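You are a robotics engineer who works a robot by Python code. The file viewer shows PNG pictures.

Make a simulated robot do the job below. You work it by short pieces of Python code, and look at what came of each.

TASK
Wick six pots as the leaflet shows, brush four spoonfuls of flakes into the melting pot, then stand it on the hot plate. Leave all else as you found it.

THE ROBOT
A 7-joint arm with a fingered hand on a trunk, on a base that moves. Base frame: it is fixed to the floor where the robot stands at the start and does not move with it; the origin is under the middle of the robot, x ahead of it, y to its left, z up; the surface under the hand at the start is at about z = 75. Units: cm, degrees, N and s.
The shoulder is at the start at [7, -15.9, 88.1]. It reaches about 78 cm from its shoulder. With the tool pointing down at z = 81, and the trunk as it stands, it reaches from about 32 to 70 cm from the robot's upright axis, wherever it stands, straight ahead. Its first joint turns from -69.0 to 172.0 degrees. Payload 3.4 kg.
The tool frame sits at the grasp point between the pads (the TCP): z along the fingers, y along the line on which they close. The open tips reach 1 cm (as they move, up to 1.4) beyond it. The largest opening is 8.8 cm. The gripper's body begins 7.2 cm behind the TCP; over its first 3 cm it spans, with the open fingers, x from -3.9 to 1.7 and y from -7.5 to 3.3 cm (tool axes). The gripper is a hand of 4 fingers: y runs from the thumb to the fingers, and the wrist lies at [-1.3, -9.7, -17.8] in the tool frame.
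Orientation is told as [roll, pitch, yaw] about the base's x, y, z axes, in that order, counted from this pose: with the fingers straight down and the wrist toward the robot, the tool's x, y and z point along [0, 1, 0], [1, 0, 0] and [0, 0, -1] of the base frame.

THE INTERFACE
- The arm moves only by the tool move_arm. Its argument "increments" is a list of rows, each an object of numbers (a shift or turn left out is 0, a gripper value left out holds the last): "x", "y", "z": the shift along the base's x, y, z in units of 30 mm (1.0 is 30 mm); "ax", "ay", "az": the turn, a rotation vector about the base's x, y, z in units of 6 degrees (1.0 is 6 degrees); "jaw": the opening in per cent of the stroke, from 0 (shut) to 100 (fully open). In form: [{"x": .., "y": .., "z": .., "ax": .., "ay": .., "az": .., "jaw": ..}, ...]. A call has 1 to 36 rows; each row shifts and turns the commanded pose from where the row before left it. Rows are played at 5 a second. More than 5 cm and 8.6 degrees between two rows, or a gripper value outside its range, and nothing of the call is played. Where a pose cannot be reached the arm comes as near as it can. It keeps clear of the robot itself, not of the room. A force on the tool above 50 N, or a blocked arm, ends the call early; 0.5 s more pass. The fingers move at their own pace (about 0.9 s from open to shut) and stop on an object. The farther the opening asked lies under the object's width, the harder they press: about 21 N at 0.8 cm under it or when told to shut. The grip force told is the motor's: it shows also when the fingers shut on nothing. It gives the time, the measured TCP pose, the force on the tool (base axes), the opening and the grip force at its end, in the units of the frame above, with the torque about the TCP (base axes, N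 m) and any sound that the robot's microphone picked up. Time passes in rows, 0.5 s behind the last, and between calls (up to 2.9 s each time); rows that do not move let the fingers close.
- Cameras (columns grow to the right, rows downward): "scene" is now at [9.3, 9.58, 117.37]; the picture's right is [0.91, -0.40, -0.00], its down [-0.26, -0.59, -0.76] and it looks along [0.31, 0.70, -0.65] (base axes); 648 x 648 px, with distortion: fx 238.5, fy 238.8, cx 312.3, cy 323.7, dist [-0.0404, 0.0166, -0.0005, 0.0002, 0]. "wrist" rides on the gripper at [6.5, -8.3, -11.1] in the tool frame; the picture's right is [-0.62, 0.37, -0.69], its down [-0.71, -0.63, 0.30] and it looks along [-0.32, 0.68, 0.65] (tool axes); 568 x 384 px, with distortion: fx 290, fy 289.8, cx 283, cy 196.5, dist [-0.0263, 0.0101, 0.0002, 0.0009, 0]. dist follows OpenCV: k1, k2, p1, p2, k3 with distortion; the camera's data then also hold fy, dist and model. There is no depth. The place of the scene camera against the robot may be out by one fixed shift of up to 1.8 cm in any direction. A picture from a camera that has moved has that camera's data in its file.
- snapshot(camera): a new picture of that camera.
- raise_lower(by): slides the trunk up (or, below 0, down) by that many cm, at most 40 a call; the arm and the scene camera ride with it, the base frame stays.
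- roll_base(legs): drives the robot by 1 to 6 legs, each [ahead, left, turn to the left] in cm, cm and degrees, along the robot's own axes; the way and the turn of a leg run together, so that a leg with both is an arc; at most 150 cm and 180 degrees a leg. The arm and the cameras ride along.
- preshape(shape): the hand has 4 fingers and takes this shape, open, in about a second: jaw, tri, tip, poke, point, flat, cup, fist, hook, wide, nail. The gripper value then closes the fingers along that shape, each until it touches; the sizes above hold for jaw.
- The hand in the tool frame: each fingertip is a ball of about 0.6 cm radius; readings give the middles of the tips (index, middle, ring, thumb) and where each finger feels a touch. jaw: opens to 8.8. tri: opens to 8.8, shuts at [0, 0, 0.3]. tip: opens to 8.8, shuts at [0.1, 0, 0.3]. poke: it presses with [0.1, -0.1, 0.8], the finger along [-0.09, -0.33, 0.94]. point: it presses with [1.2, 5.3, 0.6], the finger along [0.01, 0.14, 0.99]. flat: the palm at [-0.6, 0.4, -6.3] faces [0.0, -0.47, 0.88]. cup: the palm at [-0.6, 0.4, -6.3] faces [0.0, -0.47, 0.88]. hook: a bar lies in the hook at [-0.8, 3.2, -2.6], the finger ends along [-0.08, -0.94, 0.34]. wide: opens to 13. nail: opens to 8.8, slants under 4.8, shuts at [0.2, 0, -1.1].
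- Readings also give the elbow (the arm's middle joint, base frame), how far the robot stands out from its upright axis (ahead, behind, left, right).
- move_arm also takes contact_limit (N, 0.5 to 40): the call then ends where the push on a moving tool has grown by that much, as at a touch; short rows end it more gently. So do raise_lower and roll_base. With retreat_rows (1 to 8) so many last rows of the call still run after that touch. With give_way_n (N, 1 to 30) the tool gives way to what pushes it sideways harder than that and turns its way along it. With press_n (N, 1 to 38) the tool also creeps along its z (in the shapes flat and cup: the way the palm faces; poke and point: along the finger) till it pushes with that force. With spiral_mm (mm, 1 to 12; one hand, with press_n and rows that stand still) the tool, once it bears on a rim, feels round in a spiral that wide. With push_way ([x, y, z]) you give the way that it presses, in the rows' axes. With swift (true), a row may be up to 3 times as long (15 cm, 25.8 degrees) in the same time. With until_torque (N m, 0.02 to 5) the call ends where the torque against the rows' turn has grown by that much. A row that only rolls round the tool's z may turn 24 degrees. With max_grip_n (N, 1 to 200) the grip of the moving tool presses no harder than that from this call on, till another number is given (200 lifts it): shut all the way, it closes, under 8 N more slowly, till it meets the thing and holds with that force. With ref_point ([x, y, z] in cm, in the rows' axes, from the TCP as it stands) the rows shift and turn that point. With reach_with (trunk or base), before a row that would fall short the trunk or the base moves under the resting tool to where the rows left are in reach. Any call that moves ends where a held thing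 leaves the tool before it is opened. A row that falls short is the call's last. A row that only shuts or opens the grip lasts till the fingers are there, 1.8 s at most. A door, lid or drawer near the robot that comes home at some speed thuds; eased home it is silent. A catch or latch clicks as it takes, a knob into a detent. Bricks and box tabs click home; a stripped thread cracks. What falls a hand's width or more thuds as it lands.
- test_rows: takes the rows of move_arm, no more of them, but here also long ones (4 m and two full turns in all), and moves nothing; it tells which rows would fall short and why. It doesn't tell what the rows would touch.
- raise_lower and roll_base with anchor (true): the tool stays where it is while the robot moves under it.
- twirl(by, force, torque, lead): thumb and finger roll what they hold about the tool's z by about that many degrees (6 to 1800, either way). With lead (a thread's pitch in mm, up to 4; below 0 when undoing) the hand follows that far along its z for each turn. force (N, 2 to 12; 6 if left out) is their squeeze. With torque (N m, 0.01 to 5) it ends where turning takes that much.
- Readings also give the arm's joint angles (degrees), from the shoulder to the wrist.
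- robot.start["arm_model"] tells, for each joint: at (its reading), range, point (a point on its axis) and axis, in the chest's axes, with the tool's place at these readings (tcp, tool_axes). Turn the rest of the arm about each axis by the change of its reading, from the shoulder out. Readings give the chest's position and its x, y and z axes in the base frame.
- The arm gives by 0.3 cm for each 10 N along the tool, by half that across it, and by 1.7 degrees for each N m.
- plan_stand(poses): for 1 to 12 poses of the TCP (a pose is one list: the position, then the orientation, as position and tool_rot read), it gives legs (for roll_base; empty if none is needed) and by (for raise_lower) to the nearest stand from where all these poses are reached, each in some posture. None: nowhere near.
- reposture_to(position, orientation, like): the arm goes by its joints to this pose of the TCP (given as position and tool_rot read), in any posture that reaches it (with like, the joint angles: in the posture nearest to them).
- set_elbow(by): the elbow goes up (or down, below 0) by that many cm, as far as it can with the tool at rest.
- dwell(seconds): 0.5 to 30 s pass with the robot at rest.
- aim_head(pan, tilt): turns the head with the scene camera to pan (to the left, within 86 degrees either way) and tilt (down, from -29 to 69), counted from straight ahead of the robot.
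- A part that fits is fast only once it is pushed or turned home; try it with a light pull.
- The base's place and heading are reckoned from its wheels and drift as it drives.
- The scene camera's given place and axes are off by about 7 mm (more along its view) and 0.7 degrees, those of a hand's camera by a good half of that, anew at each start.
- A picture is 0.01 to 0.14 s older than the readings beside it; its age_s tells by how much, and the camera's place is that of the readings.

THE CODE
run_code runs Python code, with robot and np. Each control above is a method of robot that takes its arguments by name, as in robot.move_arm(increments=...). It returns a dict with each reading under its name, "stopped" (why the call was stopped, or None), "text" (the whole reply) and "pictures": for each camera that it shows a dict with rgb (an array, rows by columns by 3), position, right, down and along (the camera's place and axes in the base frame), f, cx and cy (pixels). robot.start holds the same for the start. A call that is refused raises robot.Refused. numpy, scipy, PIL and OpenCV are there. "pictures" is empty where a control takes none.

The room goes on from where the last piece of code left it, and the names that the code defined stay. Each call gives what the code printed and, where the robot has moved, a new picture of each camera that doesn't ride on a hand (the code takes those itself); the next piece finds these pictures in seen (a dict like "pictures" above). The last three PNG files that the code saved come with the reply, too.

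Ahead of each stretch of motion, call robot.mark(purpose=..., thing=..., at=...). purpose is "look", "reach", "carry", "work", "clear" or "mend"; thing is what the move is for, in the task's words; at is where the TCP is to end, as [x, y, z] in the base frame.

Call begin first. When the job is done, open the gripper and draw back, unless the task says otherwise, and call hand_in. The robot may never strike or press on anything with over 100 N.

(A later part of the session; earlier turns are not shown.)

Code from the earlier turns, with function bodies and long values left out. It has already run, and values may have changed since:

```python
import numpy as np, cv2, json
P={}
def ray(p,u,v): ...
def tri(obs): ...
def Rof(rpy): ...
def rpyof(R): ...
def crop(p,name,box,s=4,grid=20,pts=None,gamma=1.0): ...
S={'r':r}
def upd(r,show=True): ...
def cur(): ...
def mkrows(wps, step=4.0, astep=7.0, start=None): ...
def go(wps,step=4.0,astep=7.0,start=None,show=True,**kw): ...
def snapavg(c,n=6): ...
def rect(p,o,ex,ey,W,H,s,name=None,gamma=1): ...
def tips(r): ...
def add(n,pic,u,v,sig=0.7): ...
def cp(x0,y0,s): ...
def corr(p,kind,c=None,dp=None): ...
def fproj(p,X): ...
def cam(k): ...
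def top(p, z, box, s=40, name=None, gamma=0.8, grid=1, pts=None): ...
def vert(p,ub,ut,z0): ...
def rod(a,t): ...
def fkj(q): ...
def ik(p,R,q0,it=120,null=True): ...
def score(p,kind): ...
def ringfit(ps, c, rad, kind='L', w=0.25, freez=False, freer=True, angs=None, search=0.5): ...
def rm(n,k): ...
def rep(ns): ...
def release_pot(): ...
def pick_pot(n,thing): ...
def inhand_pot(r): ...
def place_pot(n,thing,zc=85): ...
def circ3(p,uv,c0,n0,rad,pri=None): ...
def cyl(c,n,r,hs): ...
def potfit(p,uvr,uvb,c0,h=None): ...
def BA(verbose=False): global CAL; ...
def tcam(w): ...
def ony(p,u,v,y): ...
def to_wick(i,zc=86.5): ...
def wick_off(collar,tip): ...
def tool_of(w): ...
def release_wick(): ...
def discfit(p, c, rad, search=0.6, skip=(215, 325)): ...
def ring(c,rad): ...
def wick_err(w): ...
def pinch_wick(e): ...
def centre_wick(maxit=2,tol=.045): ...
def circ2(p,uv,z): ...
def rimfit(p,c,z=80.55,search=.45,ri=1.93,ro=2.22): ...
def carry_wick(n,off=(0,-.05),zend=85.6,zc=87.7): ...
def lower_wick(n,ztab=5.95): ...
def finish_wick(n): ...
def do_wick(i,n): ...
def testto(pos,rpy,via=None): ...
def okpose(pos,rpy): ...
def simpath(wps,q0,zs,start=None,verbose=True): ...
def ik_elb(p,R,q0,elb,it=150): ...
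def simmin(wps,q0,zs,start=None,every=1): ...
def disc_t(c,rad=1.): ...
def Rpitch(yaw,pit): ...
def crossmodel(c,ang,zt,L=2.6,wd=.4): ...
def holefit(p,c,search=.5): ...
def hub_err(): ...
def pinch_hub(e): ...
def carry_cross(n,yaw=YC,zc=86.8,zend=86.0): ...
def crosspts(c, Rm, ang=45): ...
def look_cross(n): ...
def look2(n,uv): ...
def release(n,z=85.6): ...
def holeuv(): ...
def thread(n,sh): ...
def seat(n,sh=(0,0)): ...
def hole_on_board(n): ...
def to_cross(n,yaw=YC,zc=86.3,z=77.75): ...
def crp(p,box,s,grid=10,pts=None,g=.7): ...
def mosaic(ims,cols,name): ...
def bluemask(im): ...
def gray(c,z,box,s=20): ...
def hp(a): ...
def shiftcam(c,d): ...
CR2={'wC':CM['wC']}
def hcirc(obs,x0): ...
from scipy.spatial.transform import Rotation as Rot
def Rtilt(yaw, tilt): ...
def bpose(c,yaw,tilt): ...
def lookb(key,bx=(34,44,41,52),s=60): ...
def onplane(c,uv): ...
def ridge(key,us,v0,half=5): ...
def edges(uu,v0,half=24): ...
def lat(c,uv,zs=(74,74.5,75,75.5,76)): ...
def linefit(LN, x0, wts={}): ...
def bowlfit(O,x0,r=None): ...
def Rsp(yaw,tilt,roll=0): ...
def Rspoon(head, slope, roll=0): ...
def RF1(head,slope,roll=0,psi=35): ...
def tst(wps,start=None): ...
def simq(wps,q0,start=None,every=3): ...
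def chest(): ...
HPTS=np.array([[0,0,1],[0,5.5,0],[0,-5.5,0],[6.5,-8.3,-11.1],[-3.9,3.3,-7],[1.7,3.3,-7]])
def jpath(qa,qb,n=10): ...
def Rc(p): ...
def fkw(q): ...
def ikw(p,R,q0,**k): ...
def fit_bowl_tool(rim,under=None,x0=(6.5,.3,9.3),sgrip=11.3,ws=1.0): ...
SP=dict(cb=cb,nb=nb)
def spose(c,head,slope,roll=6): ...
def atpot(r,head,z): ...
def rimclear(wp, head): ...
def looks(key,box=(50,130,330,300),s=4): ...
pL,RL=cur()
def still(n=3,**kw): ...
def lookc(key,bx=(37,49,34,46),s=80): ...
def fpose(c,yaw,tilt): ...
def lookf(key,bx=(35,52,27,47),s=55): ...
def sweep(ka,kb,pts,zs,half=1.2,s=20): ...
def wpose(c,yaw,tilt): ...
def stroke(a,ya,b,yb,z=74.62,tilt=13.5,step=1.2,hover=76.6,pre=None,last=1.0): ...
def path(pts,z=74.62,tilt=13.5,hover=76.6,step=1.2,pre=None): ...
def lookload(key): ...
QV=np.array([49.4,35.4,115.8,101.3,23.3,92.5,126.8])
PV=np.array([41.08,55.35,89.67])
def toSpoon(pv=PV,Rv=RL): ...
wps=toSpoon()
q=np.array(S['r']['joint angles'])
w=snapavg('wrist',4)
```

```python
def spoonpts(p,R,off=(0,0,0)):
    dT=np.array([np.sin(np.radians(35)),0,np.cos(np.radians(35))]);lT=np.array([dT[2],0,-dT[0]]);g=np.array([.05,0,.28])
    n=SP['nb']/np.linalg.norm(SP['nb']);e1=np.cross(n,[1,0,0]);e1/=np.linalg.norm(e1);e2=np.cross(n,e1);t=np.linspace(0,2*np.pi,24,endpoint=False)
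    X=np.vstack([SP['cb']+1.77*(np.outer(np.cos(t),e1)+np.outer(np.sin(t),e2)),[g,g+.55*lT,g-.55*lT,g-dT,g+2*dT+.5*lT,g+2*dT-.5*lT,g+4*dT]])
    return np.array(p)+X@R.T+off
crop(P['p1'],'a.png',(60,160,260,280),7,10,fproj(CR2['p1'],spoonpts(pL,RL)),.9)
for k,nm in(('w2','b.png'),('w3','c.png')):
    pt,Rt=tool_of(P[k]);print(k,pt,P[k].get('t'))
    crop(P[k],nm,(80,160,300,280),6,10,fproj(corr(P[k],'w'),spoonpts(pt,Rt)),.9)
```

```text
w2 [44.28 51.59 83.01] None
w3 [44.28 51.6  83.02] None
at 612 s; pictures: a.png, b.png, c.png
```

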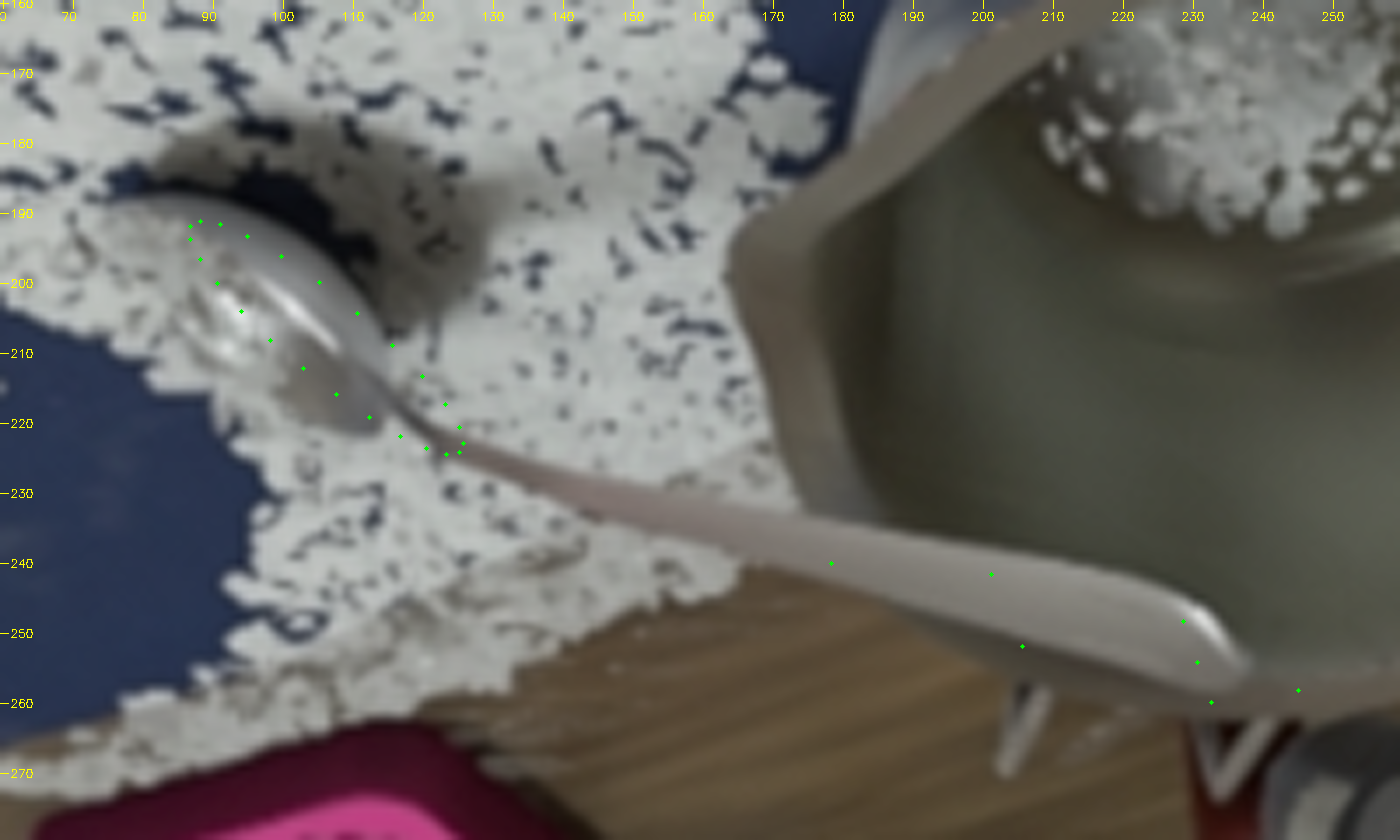

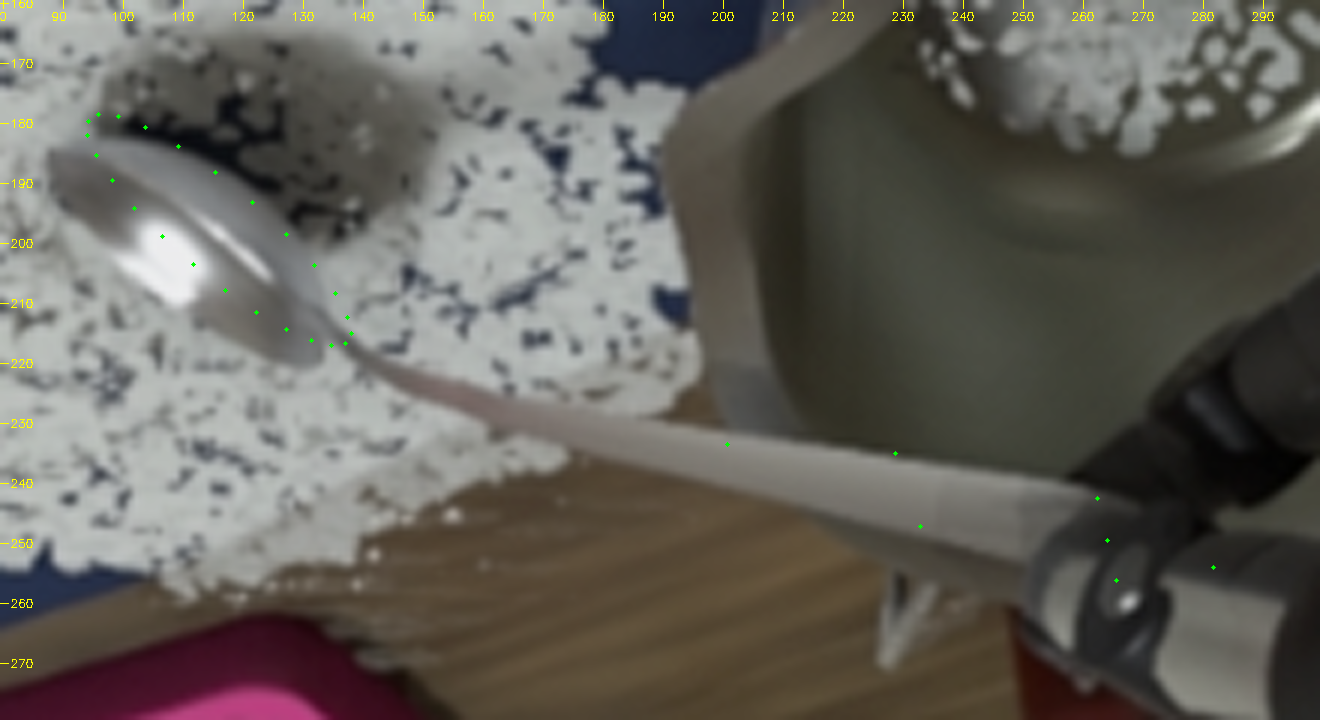

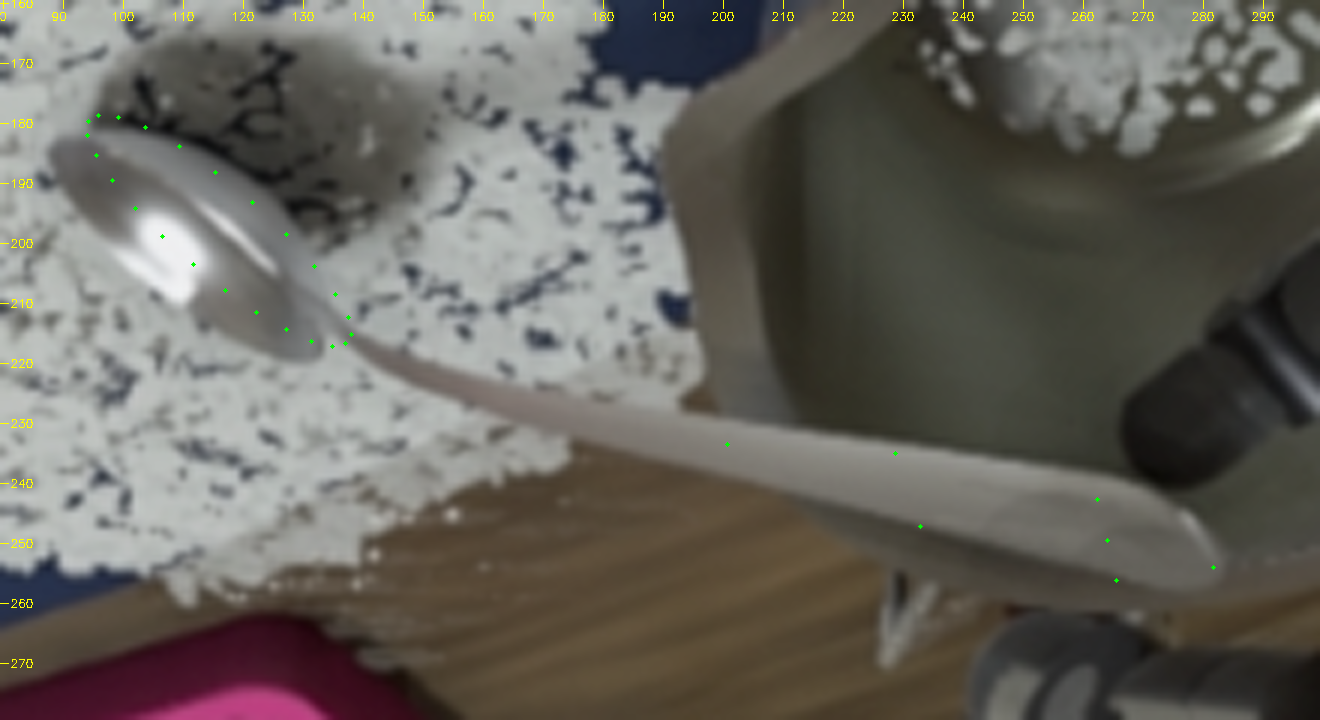

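```python
pt3,Rt3=tool_of(P['w3']);c3=corr(P['w3'],'w')
dT=np.array([np.sin(np.radians(35)),0,np.cos(np.radians(35))]);lT=np.array([dT[2],0,-dT[0]])
dW=Rt3@dT;lW=Rt3@lT;nW=-Rt3[:,1]
def fit_end(cam,end_uv,mid_uv,off):
    # handle end and a centre-line point; plane offset 'off' along the spoon's normal from the reference grip plane
    g=pt3+Rt3@[.05,0,.28]+off*nW
    res_=[]
    for uv in(end_uv,mid_uv):
        o,d=ray(cam,*uv);X=o+d*((g-o)@nW)/(d@nW);res_.append(np.array([(X-g)@dW,(X-g)@lW]))
    return res_
for off in(-.3,-.2,-.1,0):
    print(off,'w3',np.round(fit_end(c3,(282.5,253),(230,239.3),off),2).tolist(),'p1',np.round(fit_end(CR2['p1'],(237.3,255),(200,244.7),off),2).tolist())
crop(P['p1'],'a.png',(160,220,250,270),14,10,None,.9);crop(P['w3'],'b.png',(200,215,295,270),14,10,None,.9)
print(dW,lW,nW)
```

```text
-0.3 w3 [[-0.88, -0.31], [2.3, -0.26]] p1 [[-0.25, -0.75], [2.61, -0.73]]
-0.2 w3 [[-0.94, -0.17], [2.21, -0.12]] p1 [[-0.34, -0.6], [2.48, -0.58]]
-0.1 w3 [[-0.99, -0.03], [2.11, 0.01]] p1 [[-0.43, -0.44], [2.36, -0.42]]
0 w3 [[-1.05, 0.11], [2.02, 0.15]] p1 [[-0.52, -0.29], [2.24, -0.27]]
[-0.08 -0.83 -0.55] [-0.98  0.16 -0.09] [-0.16 -0.54  0.83]
at 612 s; pictures: a.png, b.png
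```

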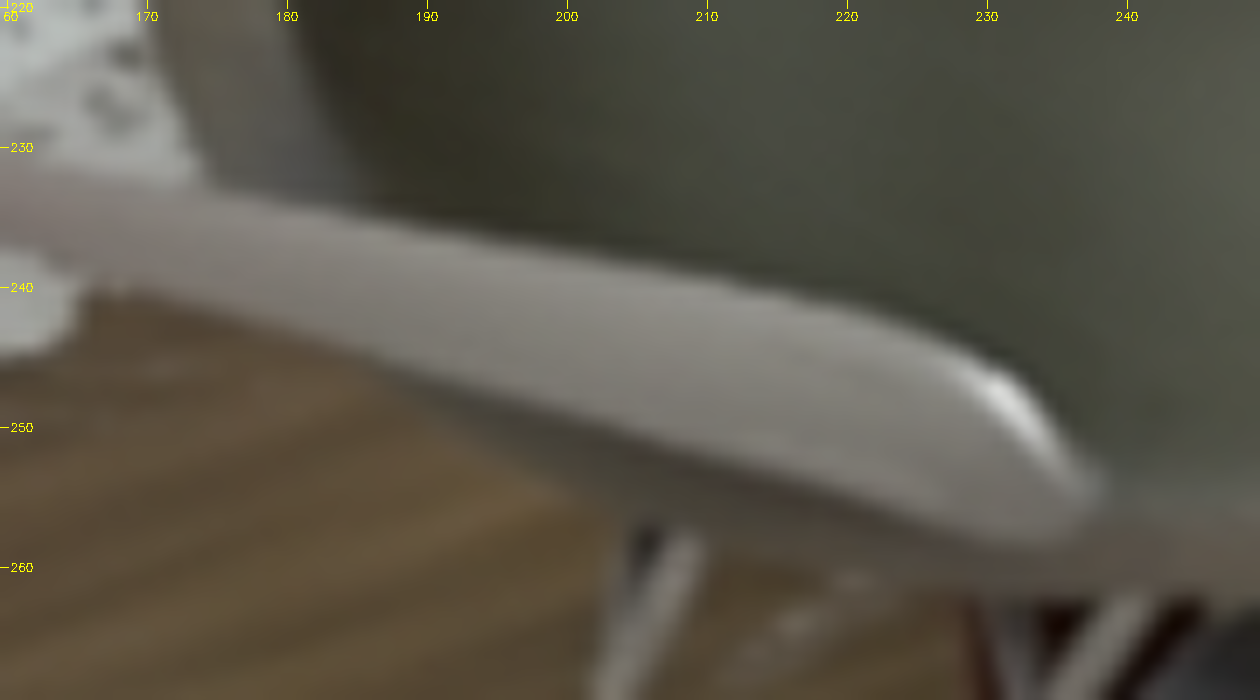

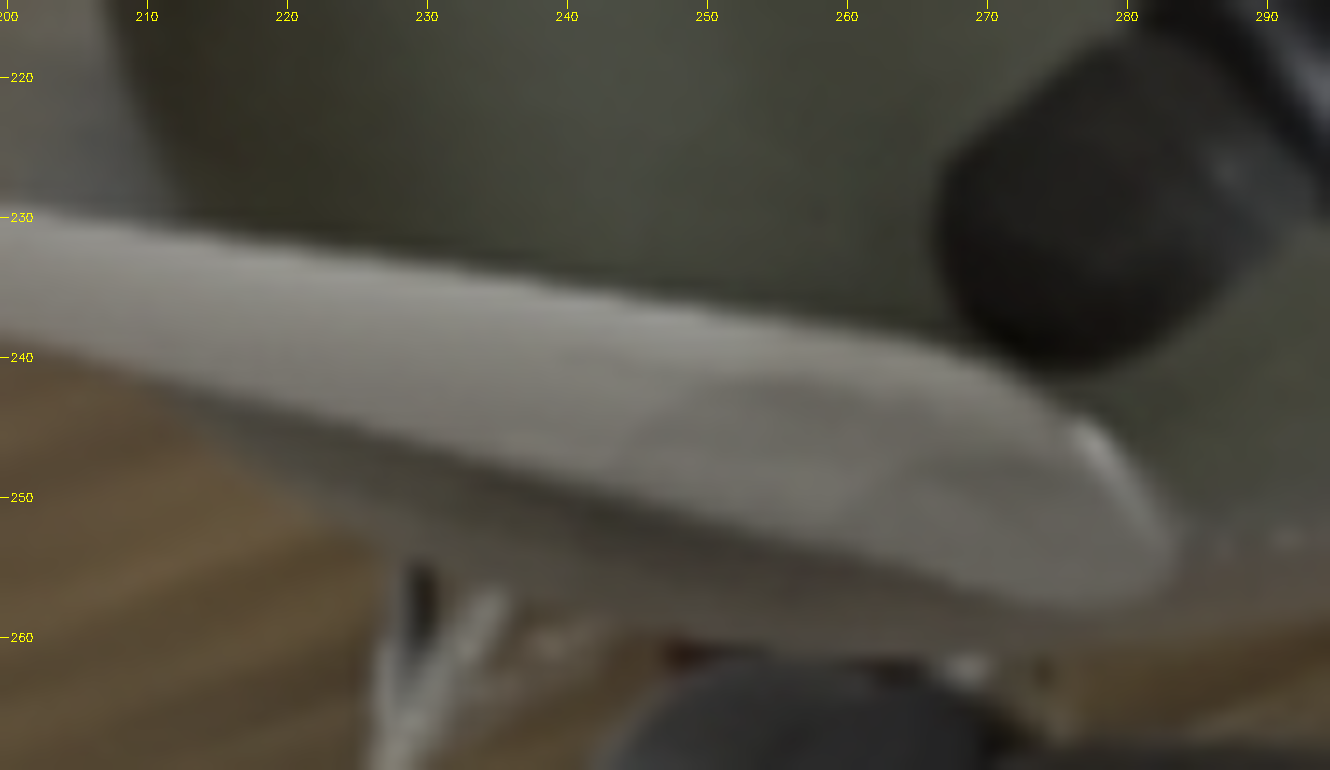

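```python
pG=pL+.5*dW-.45*lW-.2*nW;print(pG)
go([dict(p=pG-1.3*RL[:,2],R=RL,jaw=20,step=1.0)])
w=snapavg('wrist',4);P['p2']=w;CR2['p2']=corr(w,'w');print(tool_of(w)[0])
crop(w,'a.png',(170,205,300,295),10,10,fproj(CR2['p2'],spoonpts(pG-(pL-pt3),RL)),.9)
crop(w,'b.png',(50,130,330,300),4.5,20,None,.9)
```

```text
[44.86 51.25 82.85]
stopped: None | t=616.5 position=[44.21, 52.39, 83.3] tool_rot=[-43.4, 56.5, 73.7] wrist_force=[0.2, 0.1, -0.4] torque=[0.01, 0.01, 0.03] gripper_width=1.94 finger_force=0.0
    joint angles: [48.9, 34.0, 111.6, 86.1, 22.3, 78.3, 125.1]
    elbow: [12.98, 42.33, 103.39]
    joints allow a turn about the tool's z of: [60.0, -80.0]
[44.01 52.24 83.1 ]
at 617 s; pictures: scene, a.png, b.png
```

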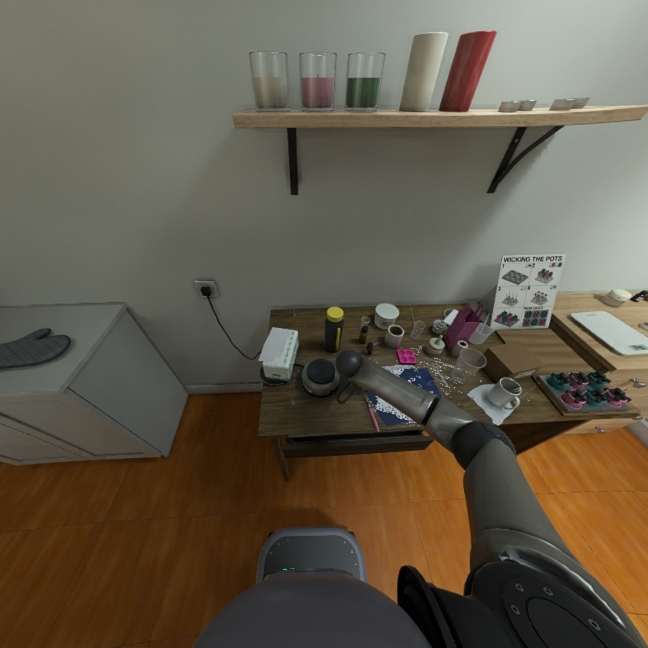

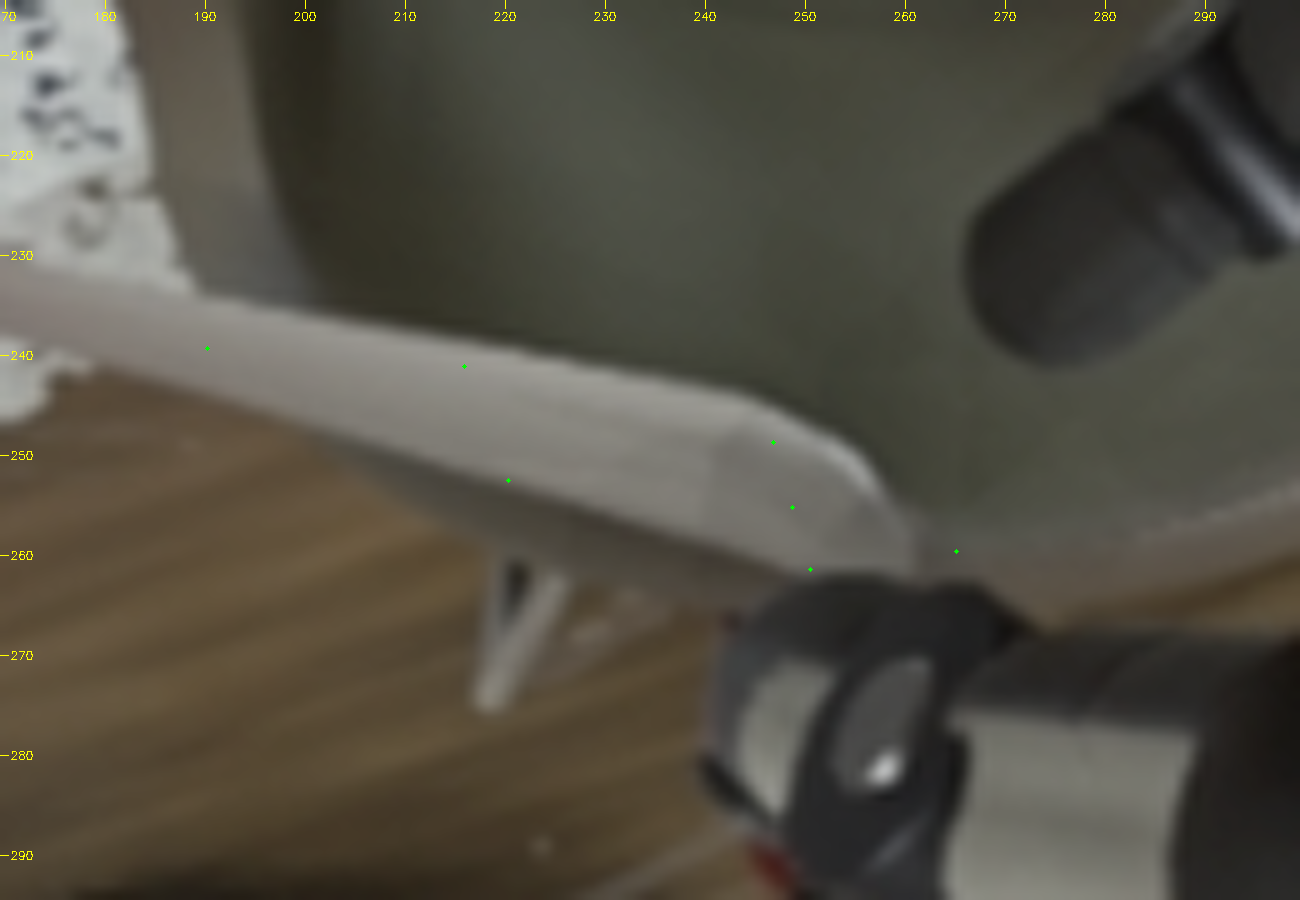

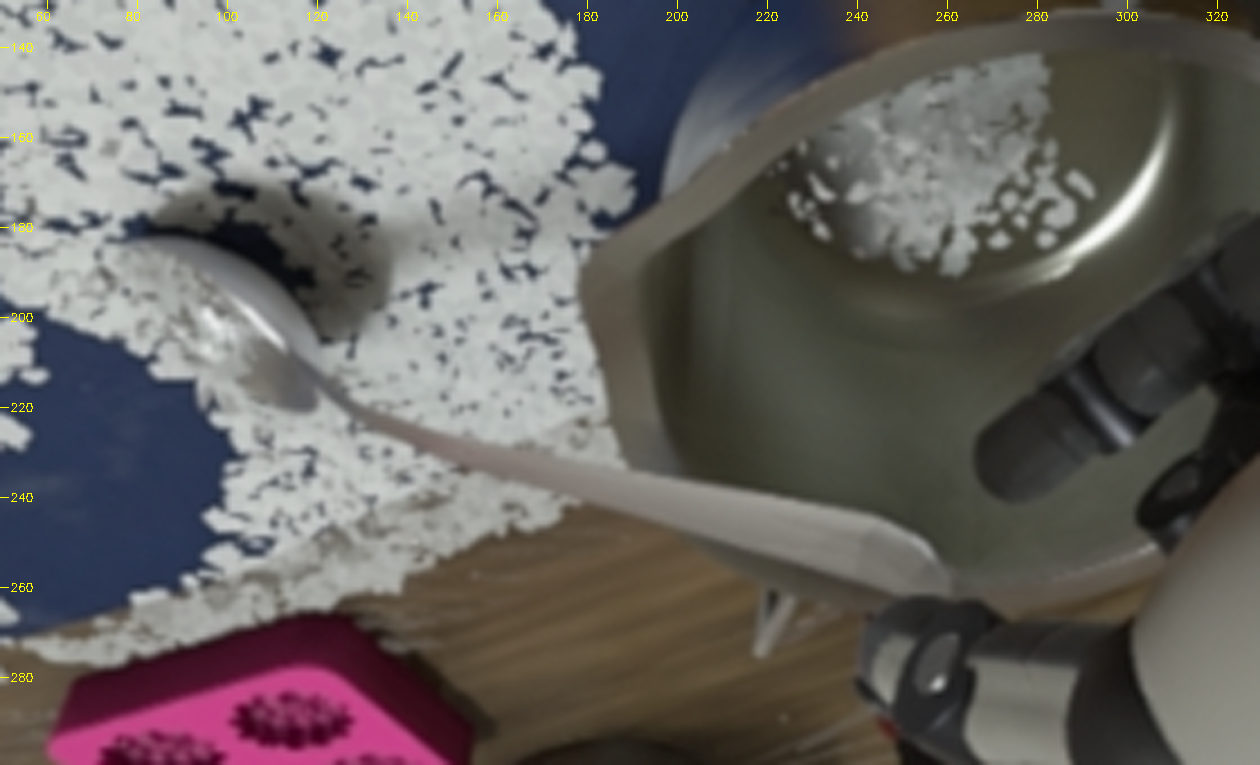

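```python
E_,e=tri([(CR2['p1'],238,255),(CR2['p2'],261.5,259)]);g3=pt3+Rt3@[.05,0,.28];print(E_,e,[(E_-g3)@v for v in(dW,lW,nW)])
RG=RF1(-97.5,32,6)
pG2=pG+.2*dW
go([dict(p=pG2,R=RG,jaw=20,step=.55)])
w=snapavg('wrist',4);P['p3']=w;CR2['p3']=corr(w,'w');print(tool_of(w)[0],S['r'].get('touch'))
mosaic([crp(w,(200,205,310,295),8,10,None,.9),crp(P['w3'],(200,205,310,295),8,10,None,.9)],2,'a.png')
```

```text
[46.41 51.31 81.91] [array([ 0.1, -0.6]), array([-0.1,  0.6])] [np.float64(0.41796468012485355), np.float64(-1.9223395868510083), np.float64(-1.1083180022728956)]
stopped: None | t=621.5 position=[45.0, 51.15, 82.73] tool_rot=[-45.0, 57.2, 71.0] wrist_force=[0.0, 0.1, -0.4] torque=[-0.02, -0.01, 0.02] gripper_width=1.94 finger_force=0.0
    joint angles: [49.2, 33.4, 111.3, 82.7, 21.4, 76.9, 125.3]
    elbow: [13.38, 42.63, 103.53]
    joints allow a turn about the tool's z of: [60.0, -70.0]
[44.84 51.18 82.57] None
at 622 s; pictures: scene, a.png
```

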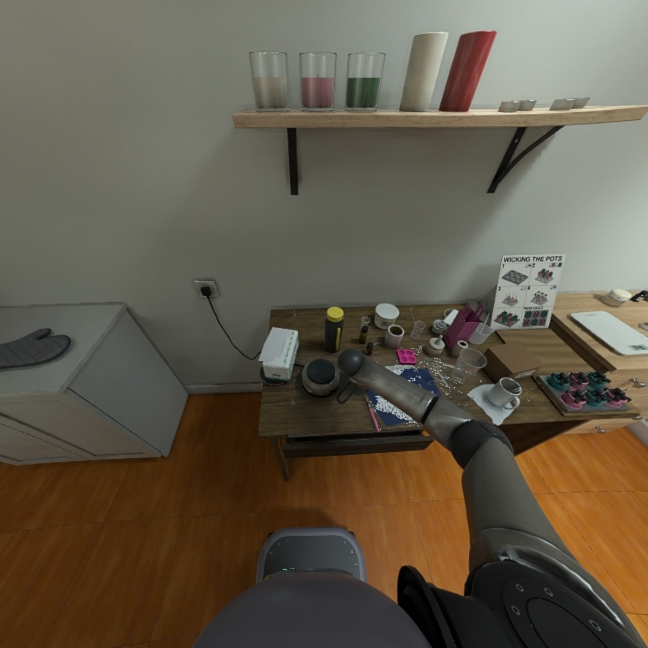

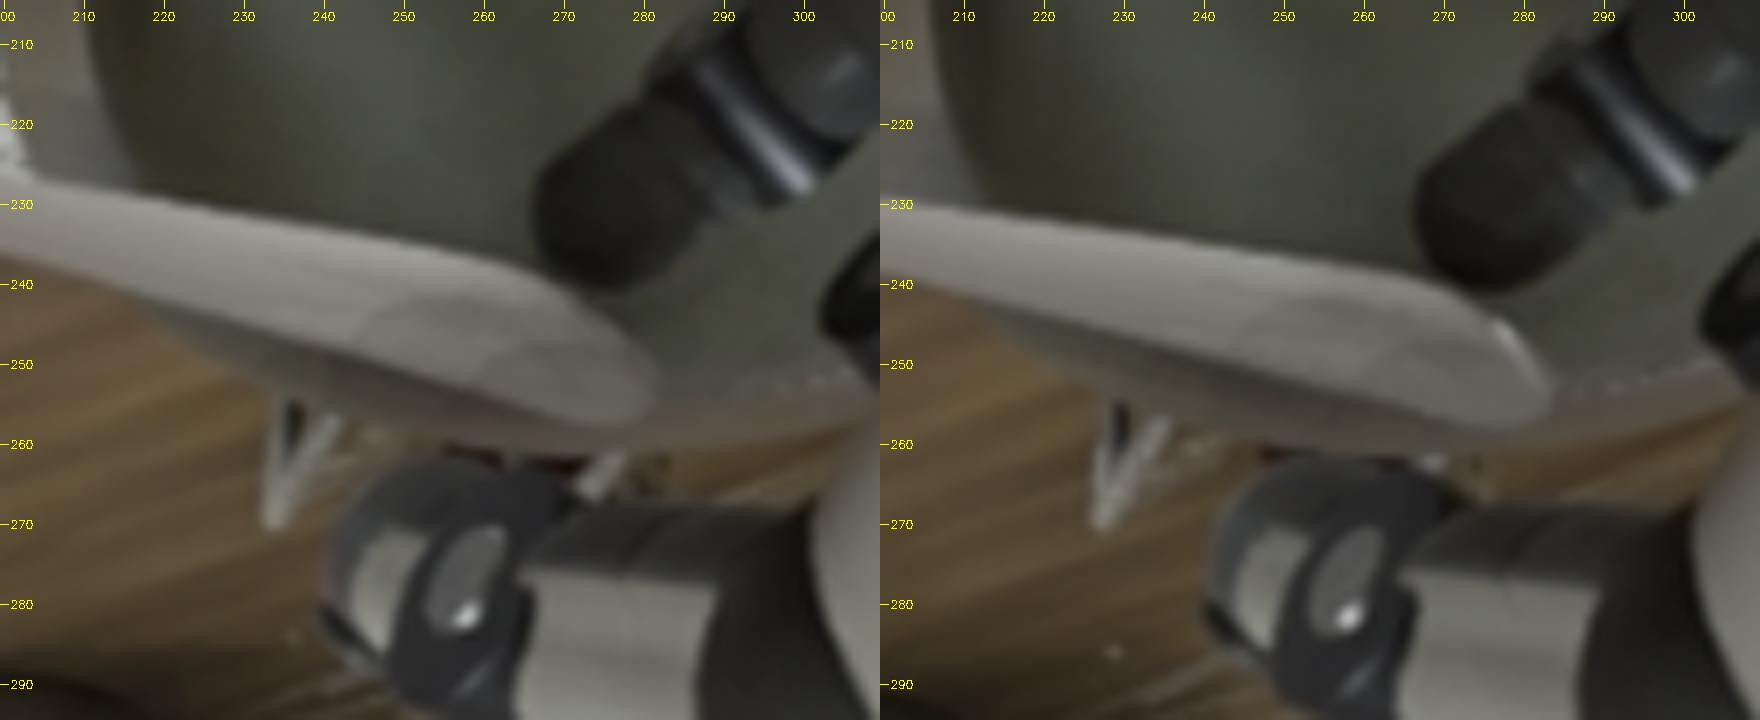

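```python
r=upd(robot.move_arm(increments=[dict(jaw=15),dict(jaw=10),dict(jaw=5),dict(jaw=0),dict(z=0),dict(z=0)],max_grip_n=14))
print(r['fingertips'])
w=snapavg('wrist',4);P['p4']=w;CR2['p4']=corr(w,'w')
mosaic([crp(w,(60,160,300,280),6,10,None,.9),crp(P['w2'],(60,160,300,280),6,10,None,.9)],1,'a.png')
```

```text
stopped: None | t=627.5 position=[44.98, 51.16, 82.72] tool_rot=[-45.0, 57.2, 71.0] wrist_force=[0.3, 0.8, -1.1] torque=[-0.03, 0.01, 0.01] gripper_width=0.5 finger_force=13.5
    mean force: [0.03, 0.08, 0.0]
    touch: [[0.05, 0.05, 0.21], -, -, [0.08, 0.02, 0.09]]
    joint angles: [49.2, 33.4, 111.3, 82.7, 21.5, 76.9, 125.3]
    elbow: [13.38, 42.63, 103.53]
    joints allow a turn about the tool's z of: [60.0, -70.0]
[[0.12, 0.38, 0.14], [-0.74, -0.16, -4.95], [-2.11, -0.38, -5.52], [0.03, -0.29, 0.1]]
at 628 s; pictures: scene, a.png
```

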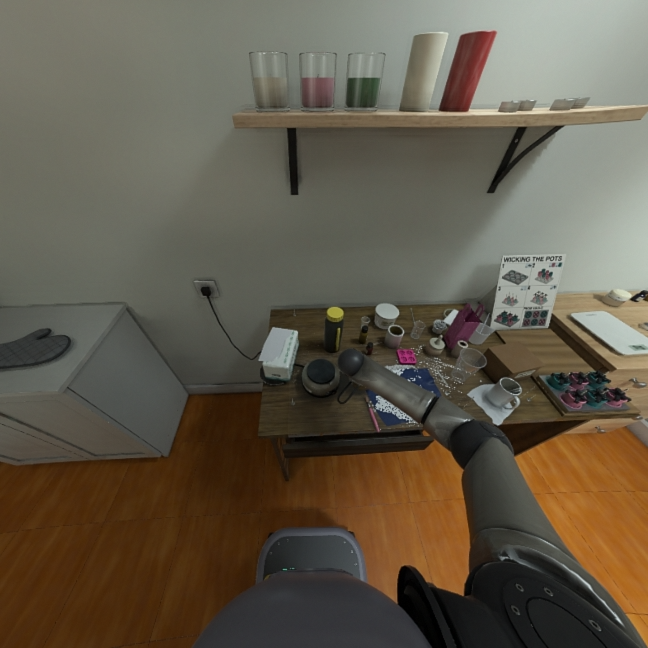

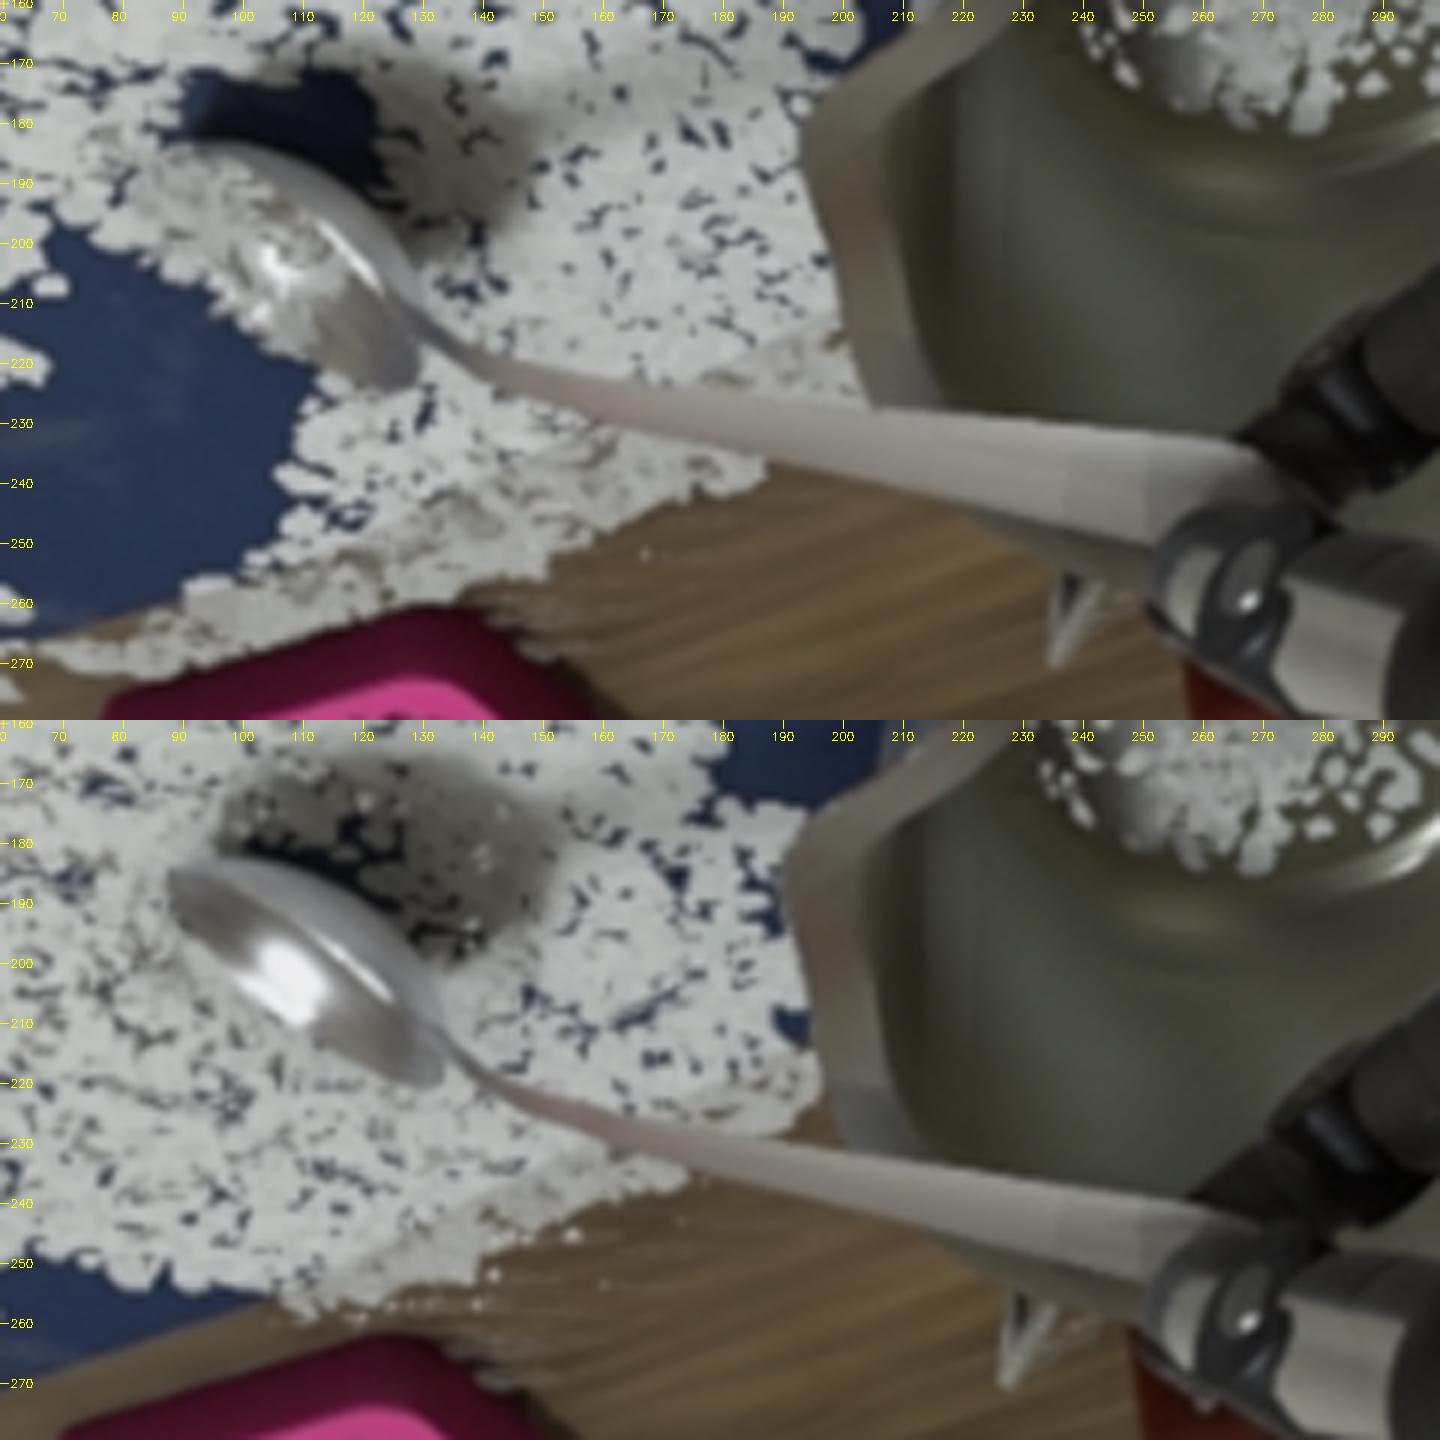

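```python
p,R=cur()
def levelwps(p,head):
    return [dict(p=p+[0,0,.8],R=RF1(head,22,6),step=1,astep=4),dict(p=p+[0,.4,2.5],R=RF1(head+1,9,6),step=1,astep=5),dict(p=p+[-.3,2.0,5.3],R=RF1(head+4,-6,6),step=1.2,astep=5)]
wps=levelwps(p,-97.5)
dump=[dict(**spose([44.3,52.6,89.2],-82,-6),step=2.2),dict(**spose([44.3,53.0,85.0],-80,20),step=2,astep=7),dict(**spose([44.3,53.3,82.0],-80,45),step=2,astep=6),dict(**spose([44.3,53.0,80.8],-80,68),step=2,astep=6)]
for w_ in wps+dump:
    H=np.array(w_['p'])+np.array([[0,3.5,-3.5],[-2.2,3.3,-7],[6.5,-8.3,-11.1],[-1.3,-9.7,-17.8]])@w_['R'].T;print(np.round(w_['p'],1),np.round(H,1).tolist())
print(len(mkrows(wps+dump)),robot.test_rows(increments=mkrows(wps+dump)[:36])['text'])
robot.mark(purpose='carry',thing='spoonful of flakes',at=[float(v) for v in dump[-1]['p']])
go(wps)
w=snapavg('wrist',4);P['p5']=w;CR2['p5']=corr(w,'w')
crop(w,'a.png',(0,0,568,384),2.4,50,None,.9);crop(w,'b.png',(60,150,170,250),10,10,None,1.3)
s=snapavg('scene',4);uv=fproj(corr(s,'s'),np.array([cur()[0]+cur()[1]@SP['cb']]))[0].astype(int);crop(s,'c.png',(uv[0]-40,uv[1]-30,uv[0]+40,uv[1]+30),12,10,None,1.0)
```

```text
[45.  51.2 83.5] [[43.9, 55.4, 81.2], [44.2, 59.1, 82.9], [32.9, 55.1, 92.0], [36.4, 63.3, 97.3]]
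[45.  51.6 85.2] [[43.7, 55.1, 82.0], [44.0, 59.2, 82.8], [33.0, 57.1, 93.0], [36.5, 66.4, 96.2]]
[44.7 53.2 88. ] [[43.2, 55.7, 84.0], [43.2, 59.9, 83.8], [32.6, 60.0, 94.5], [35.6, 69.9, 95.1]]
[42.9 64.1 87.5] [[40.9, 66.3, 83.5], [40.1, 70.4, 83.3], [29.7, 68.4, 94.0], [30.6, 78.7, 94.6]]
[42.5 64.  88.6] [[40.3, 67.6, 86.1], [39.4, 71.3, 87.7], [29.8, 64.4, 97.0], [30.6, 73.5, 102.0]]
[43.  61.8 89.9] [[40.6, 66.1, 89.4], [39.9, 68.8, 92.4], [30.9, 58.5, 98.7], [32.2, 64.7, 106.9]]
[43.6 57.8 91.5] [[41.3, 61.9, 92.7], [40.8, 63.2, 96.6], [32.1, 51.2, 99.1], [34.1, 53.7, 108.9]]
29 every row is in reach
fingertips at the last pose, as now bent (base frame): [[43.6, 58.2, 91.1], [41.1, 59.1, 95.6], [41.8, 59.4, 96.9], [43.7, 57.4, 91.6]]
stopped: None | t=631.2 position=[44.66, 53.2, 88.2] tool_rot=[-170.3, 81.2, -48.4] wrist_force=[-0.8, 0.2, -0.4] torque=[0.04, -0.02, 0.02] gripper_width=0.43 finger_force=13.6
    touch: [[0.17, 0.09, 0.23], -, -, [0.15, 0.0, 0.05]]
    joint angles: [57.6, 19.7, 93.7, 72.1, 6.4, 100.4, 116.3]
    elbow: [17.3, 48.92, 104.51]
    joints allow a turn about the tool's z of: [70.0, -40.0]
at 633 s; pictures: scene, a.png, b.png, c.png
```

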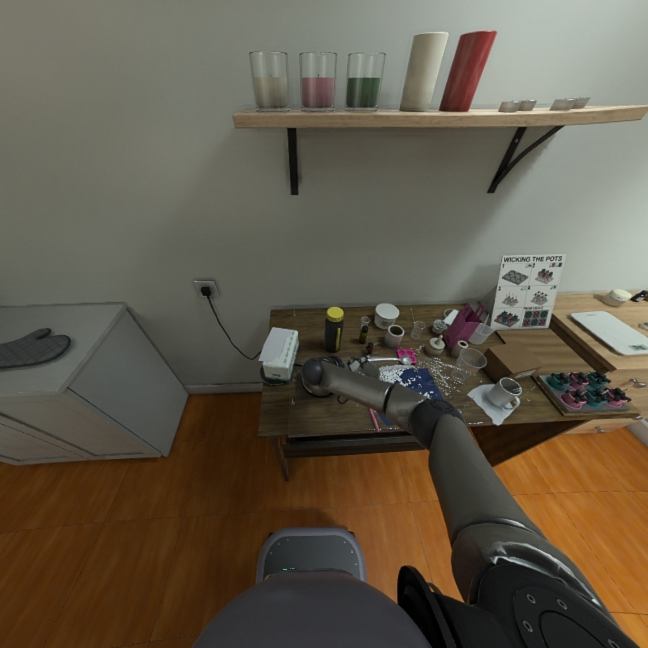

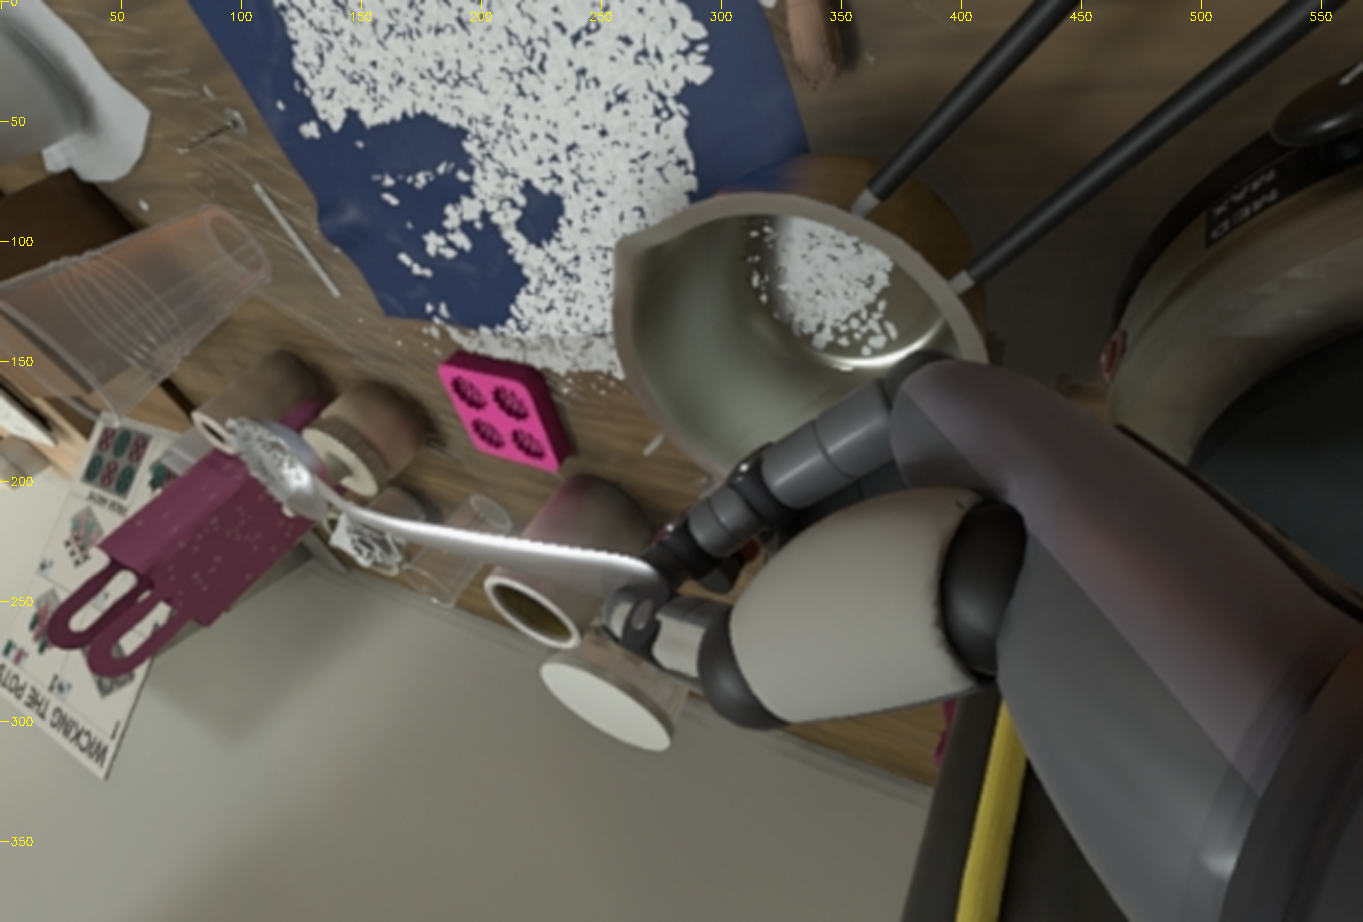

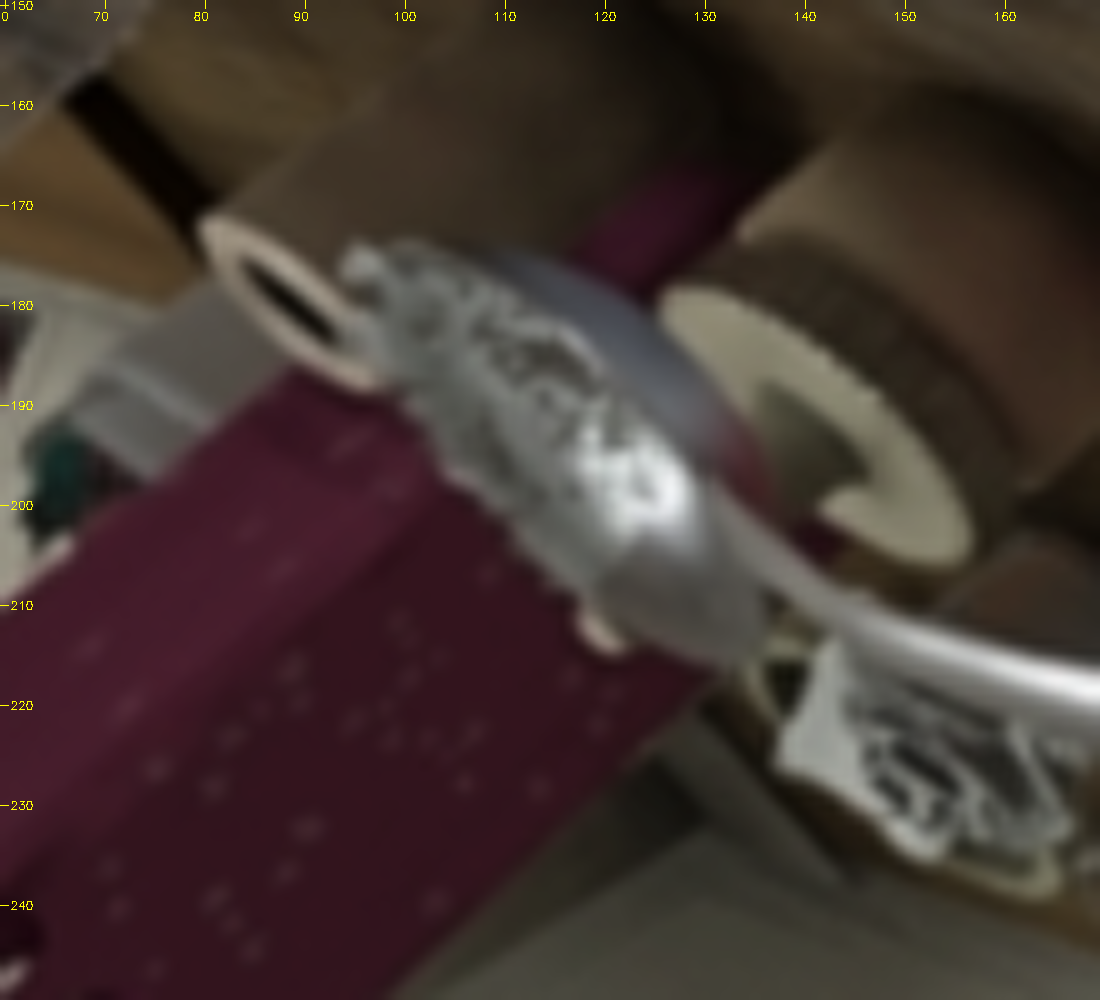

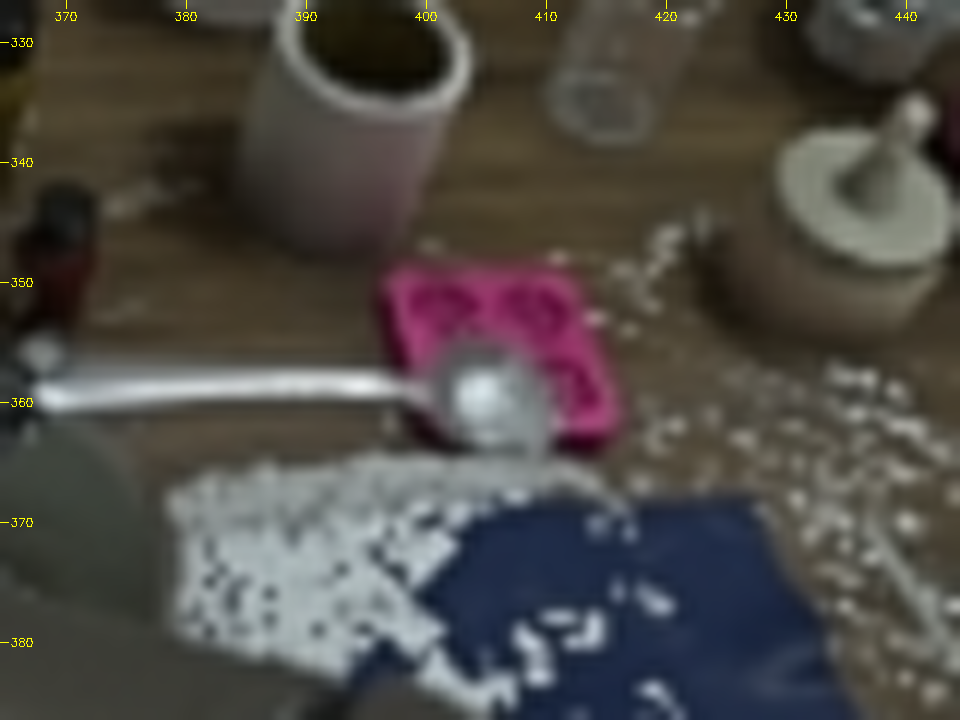

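```python
go(dump)
w=snapavg('wrist',4);P['p6']=w;CR2['p6']=corr(w,'w')
crop(w,'a.png',(0,0,568,384),2.4,50,None,.9);crop(w,'b.png',(20,90,220,270),6,10,None,1.1)
```

```text
stopped: None | t=640.8 position=[43.53, 57.64, 91.34] tool_rot=[-37.5, 21.8, 93.7] wrist_force=[-0.5, 0.2, -0.6] torque=[0.01, -0.01, -0.03] gripper_width=0.43 finger_force=13.8
    touch: [[0.18, 0.2, 0.25], -, -, [0.08, -0.02, 0.09]]
    joint angles: [49.6, 48.4, 124.6, 100.1, 62.4, 60.7, 109.1]
    elbow: [10.22, 36.64, 107.08]
    joints allow a turn about the tool's z of: [50.0, -350.0]
at 642 s; pictures: scene, a.png, b.png
```

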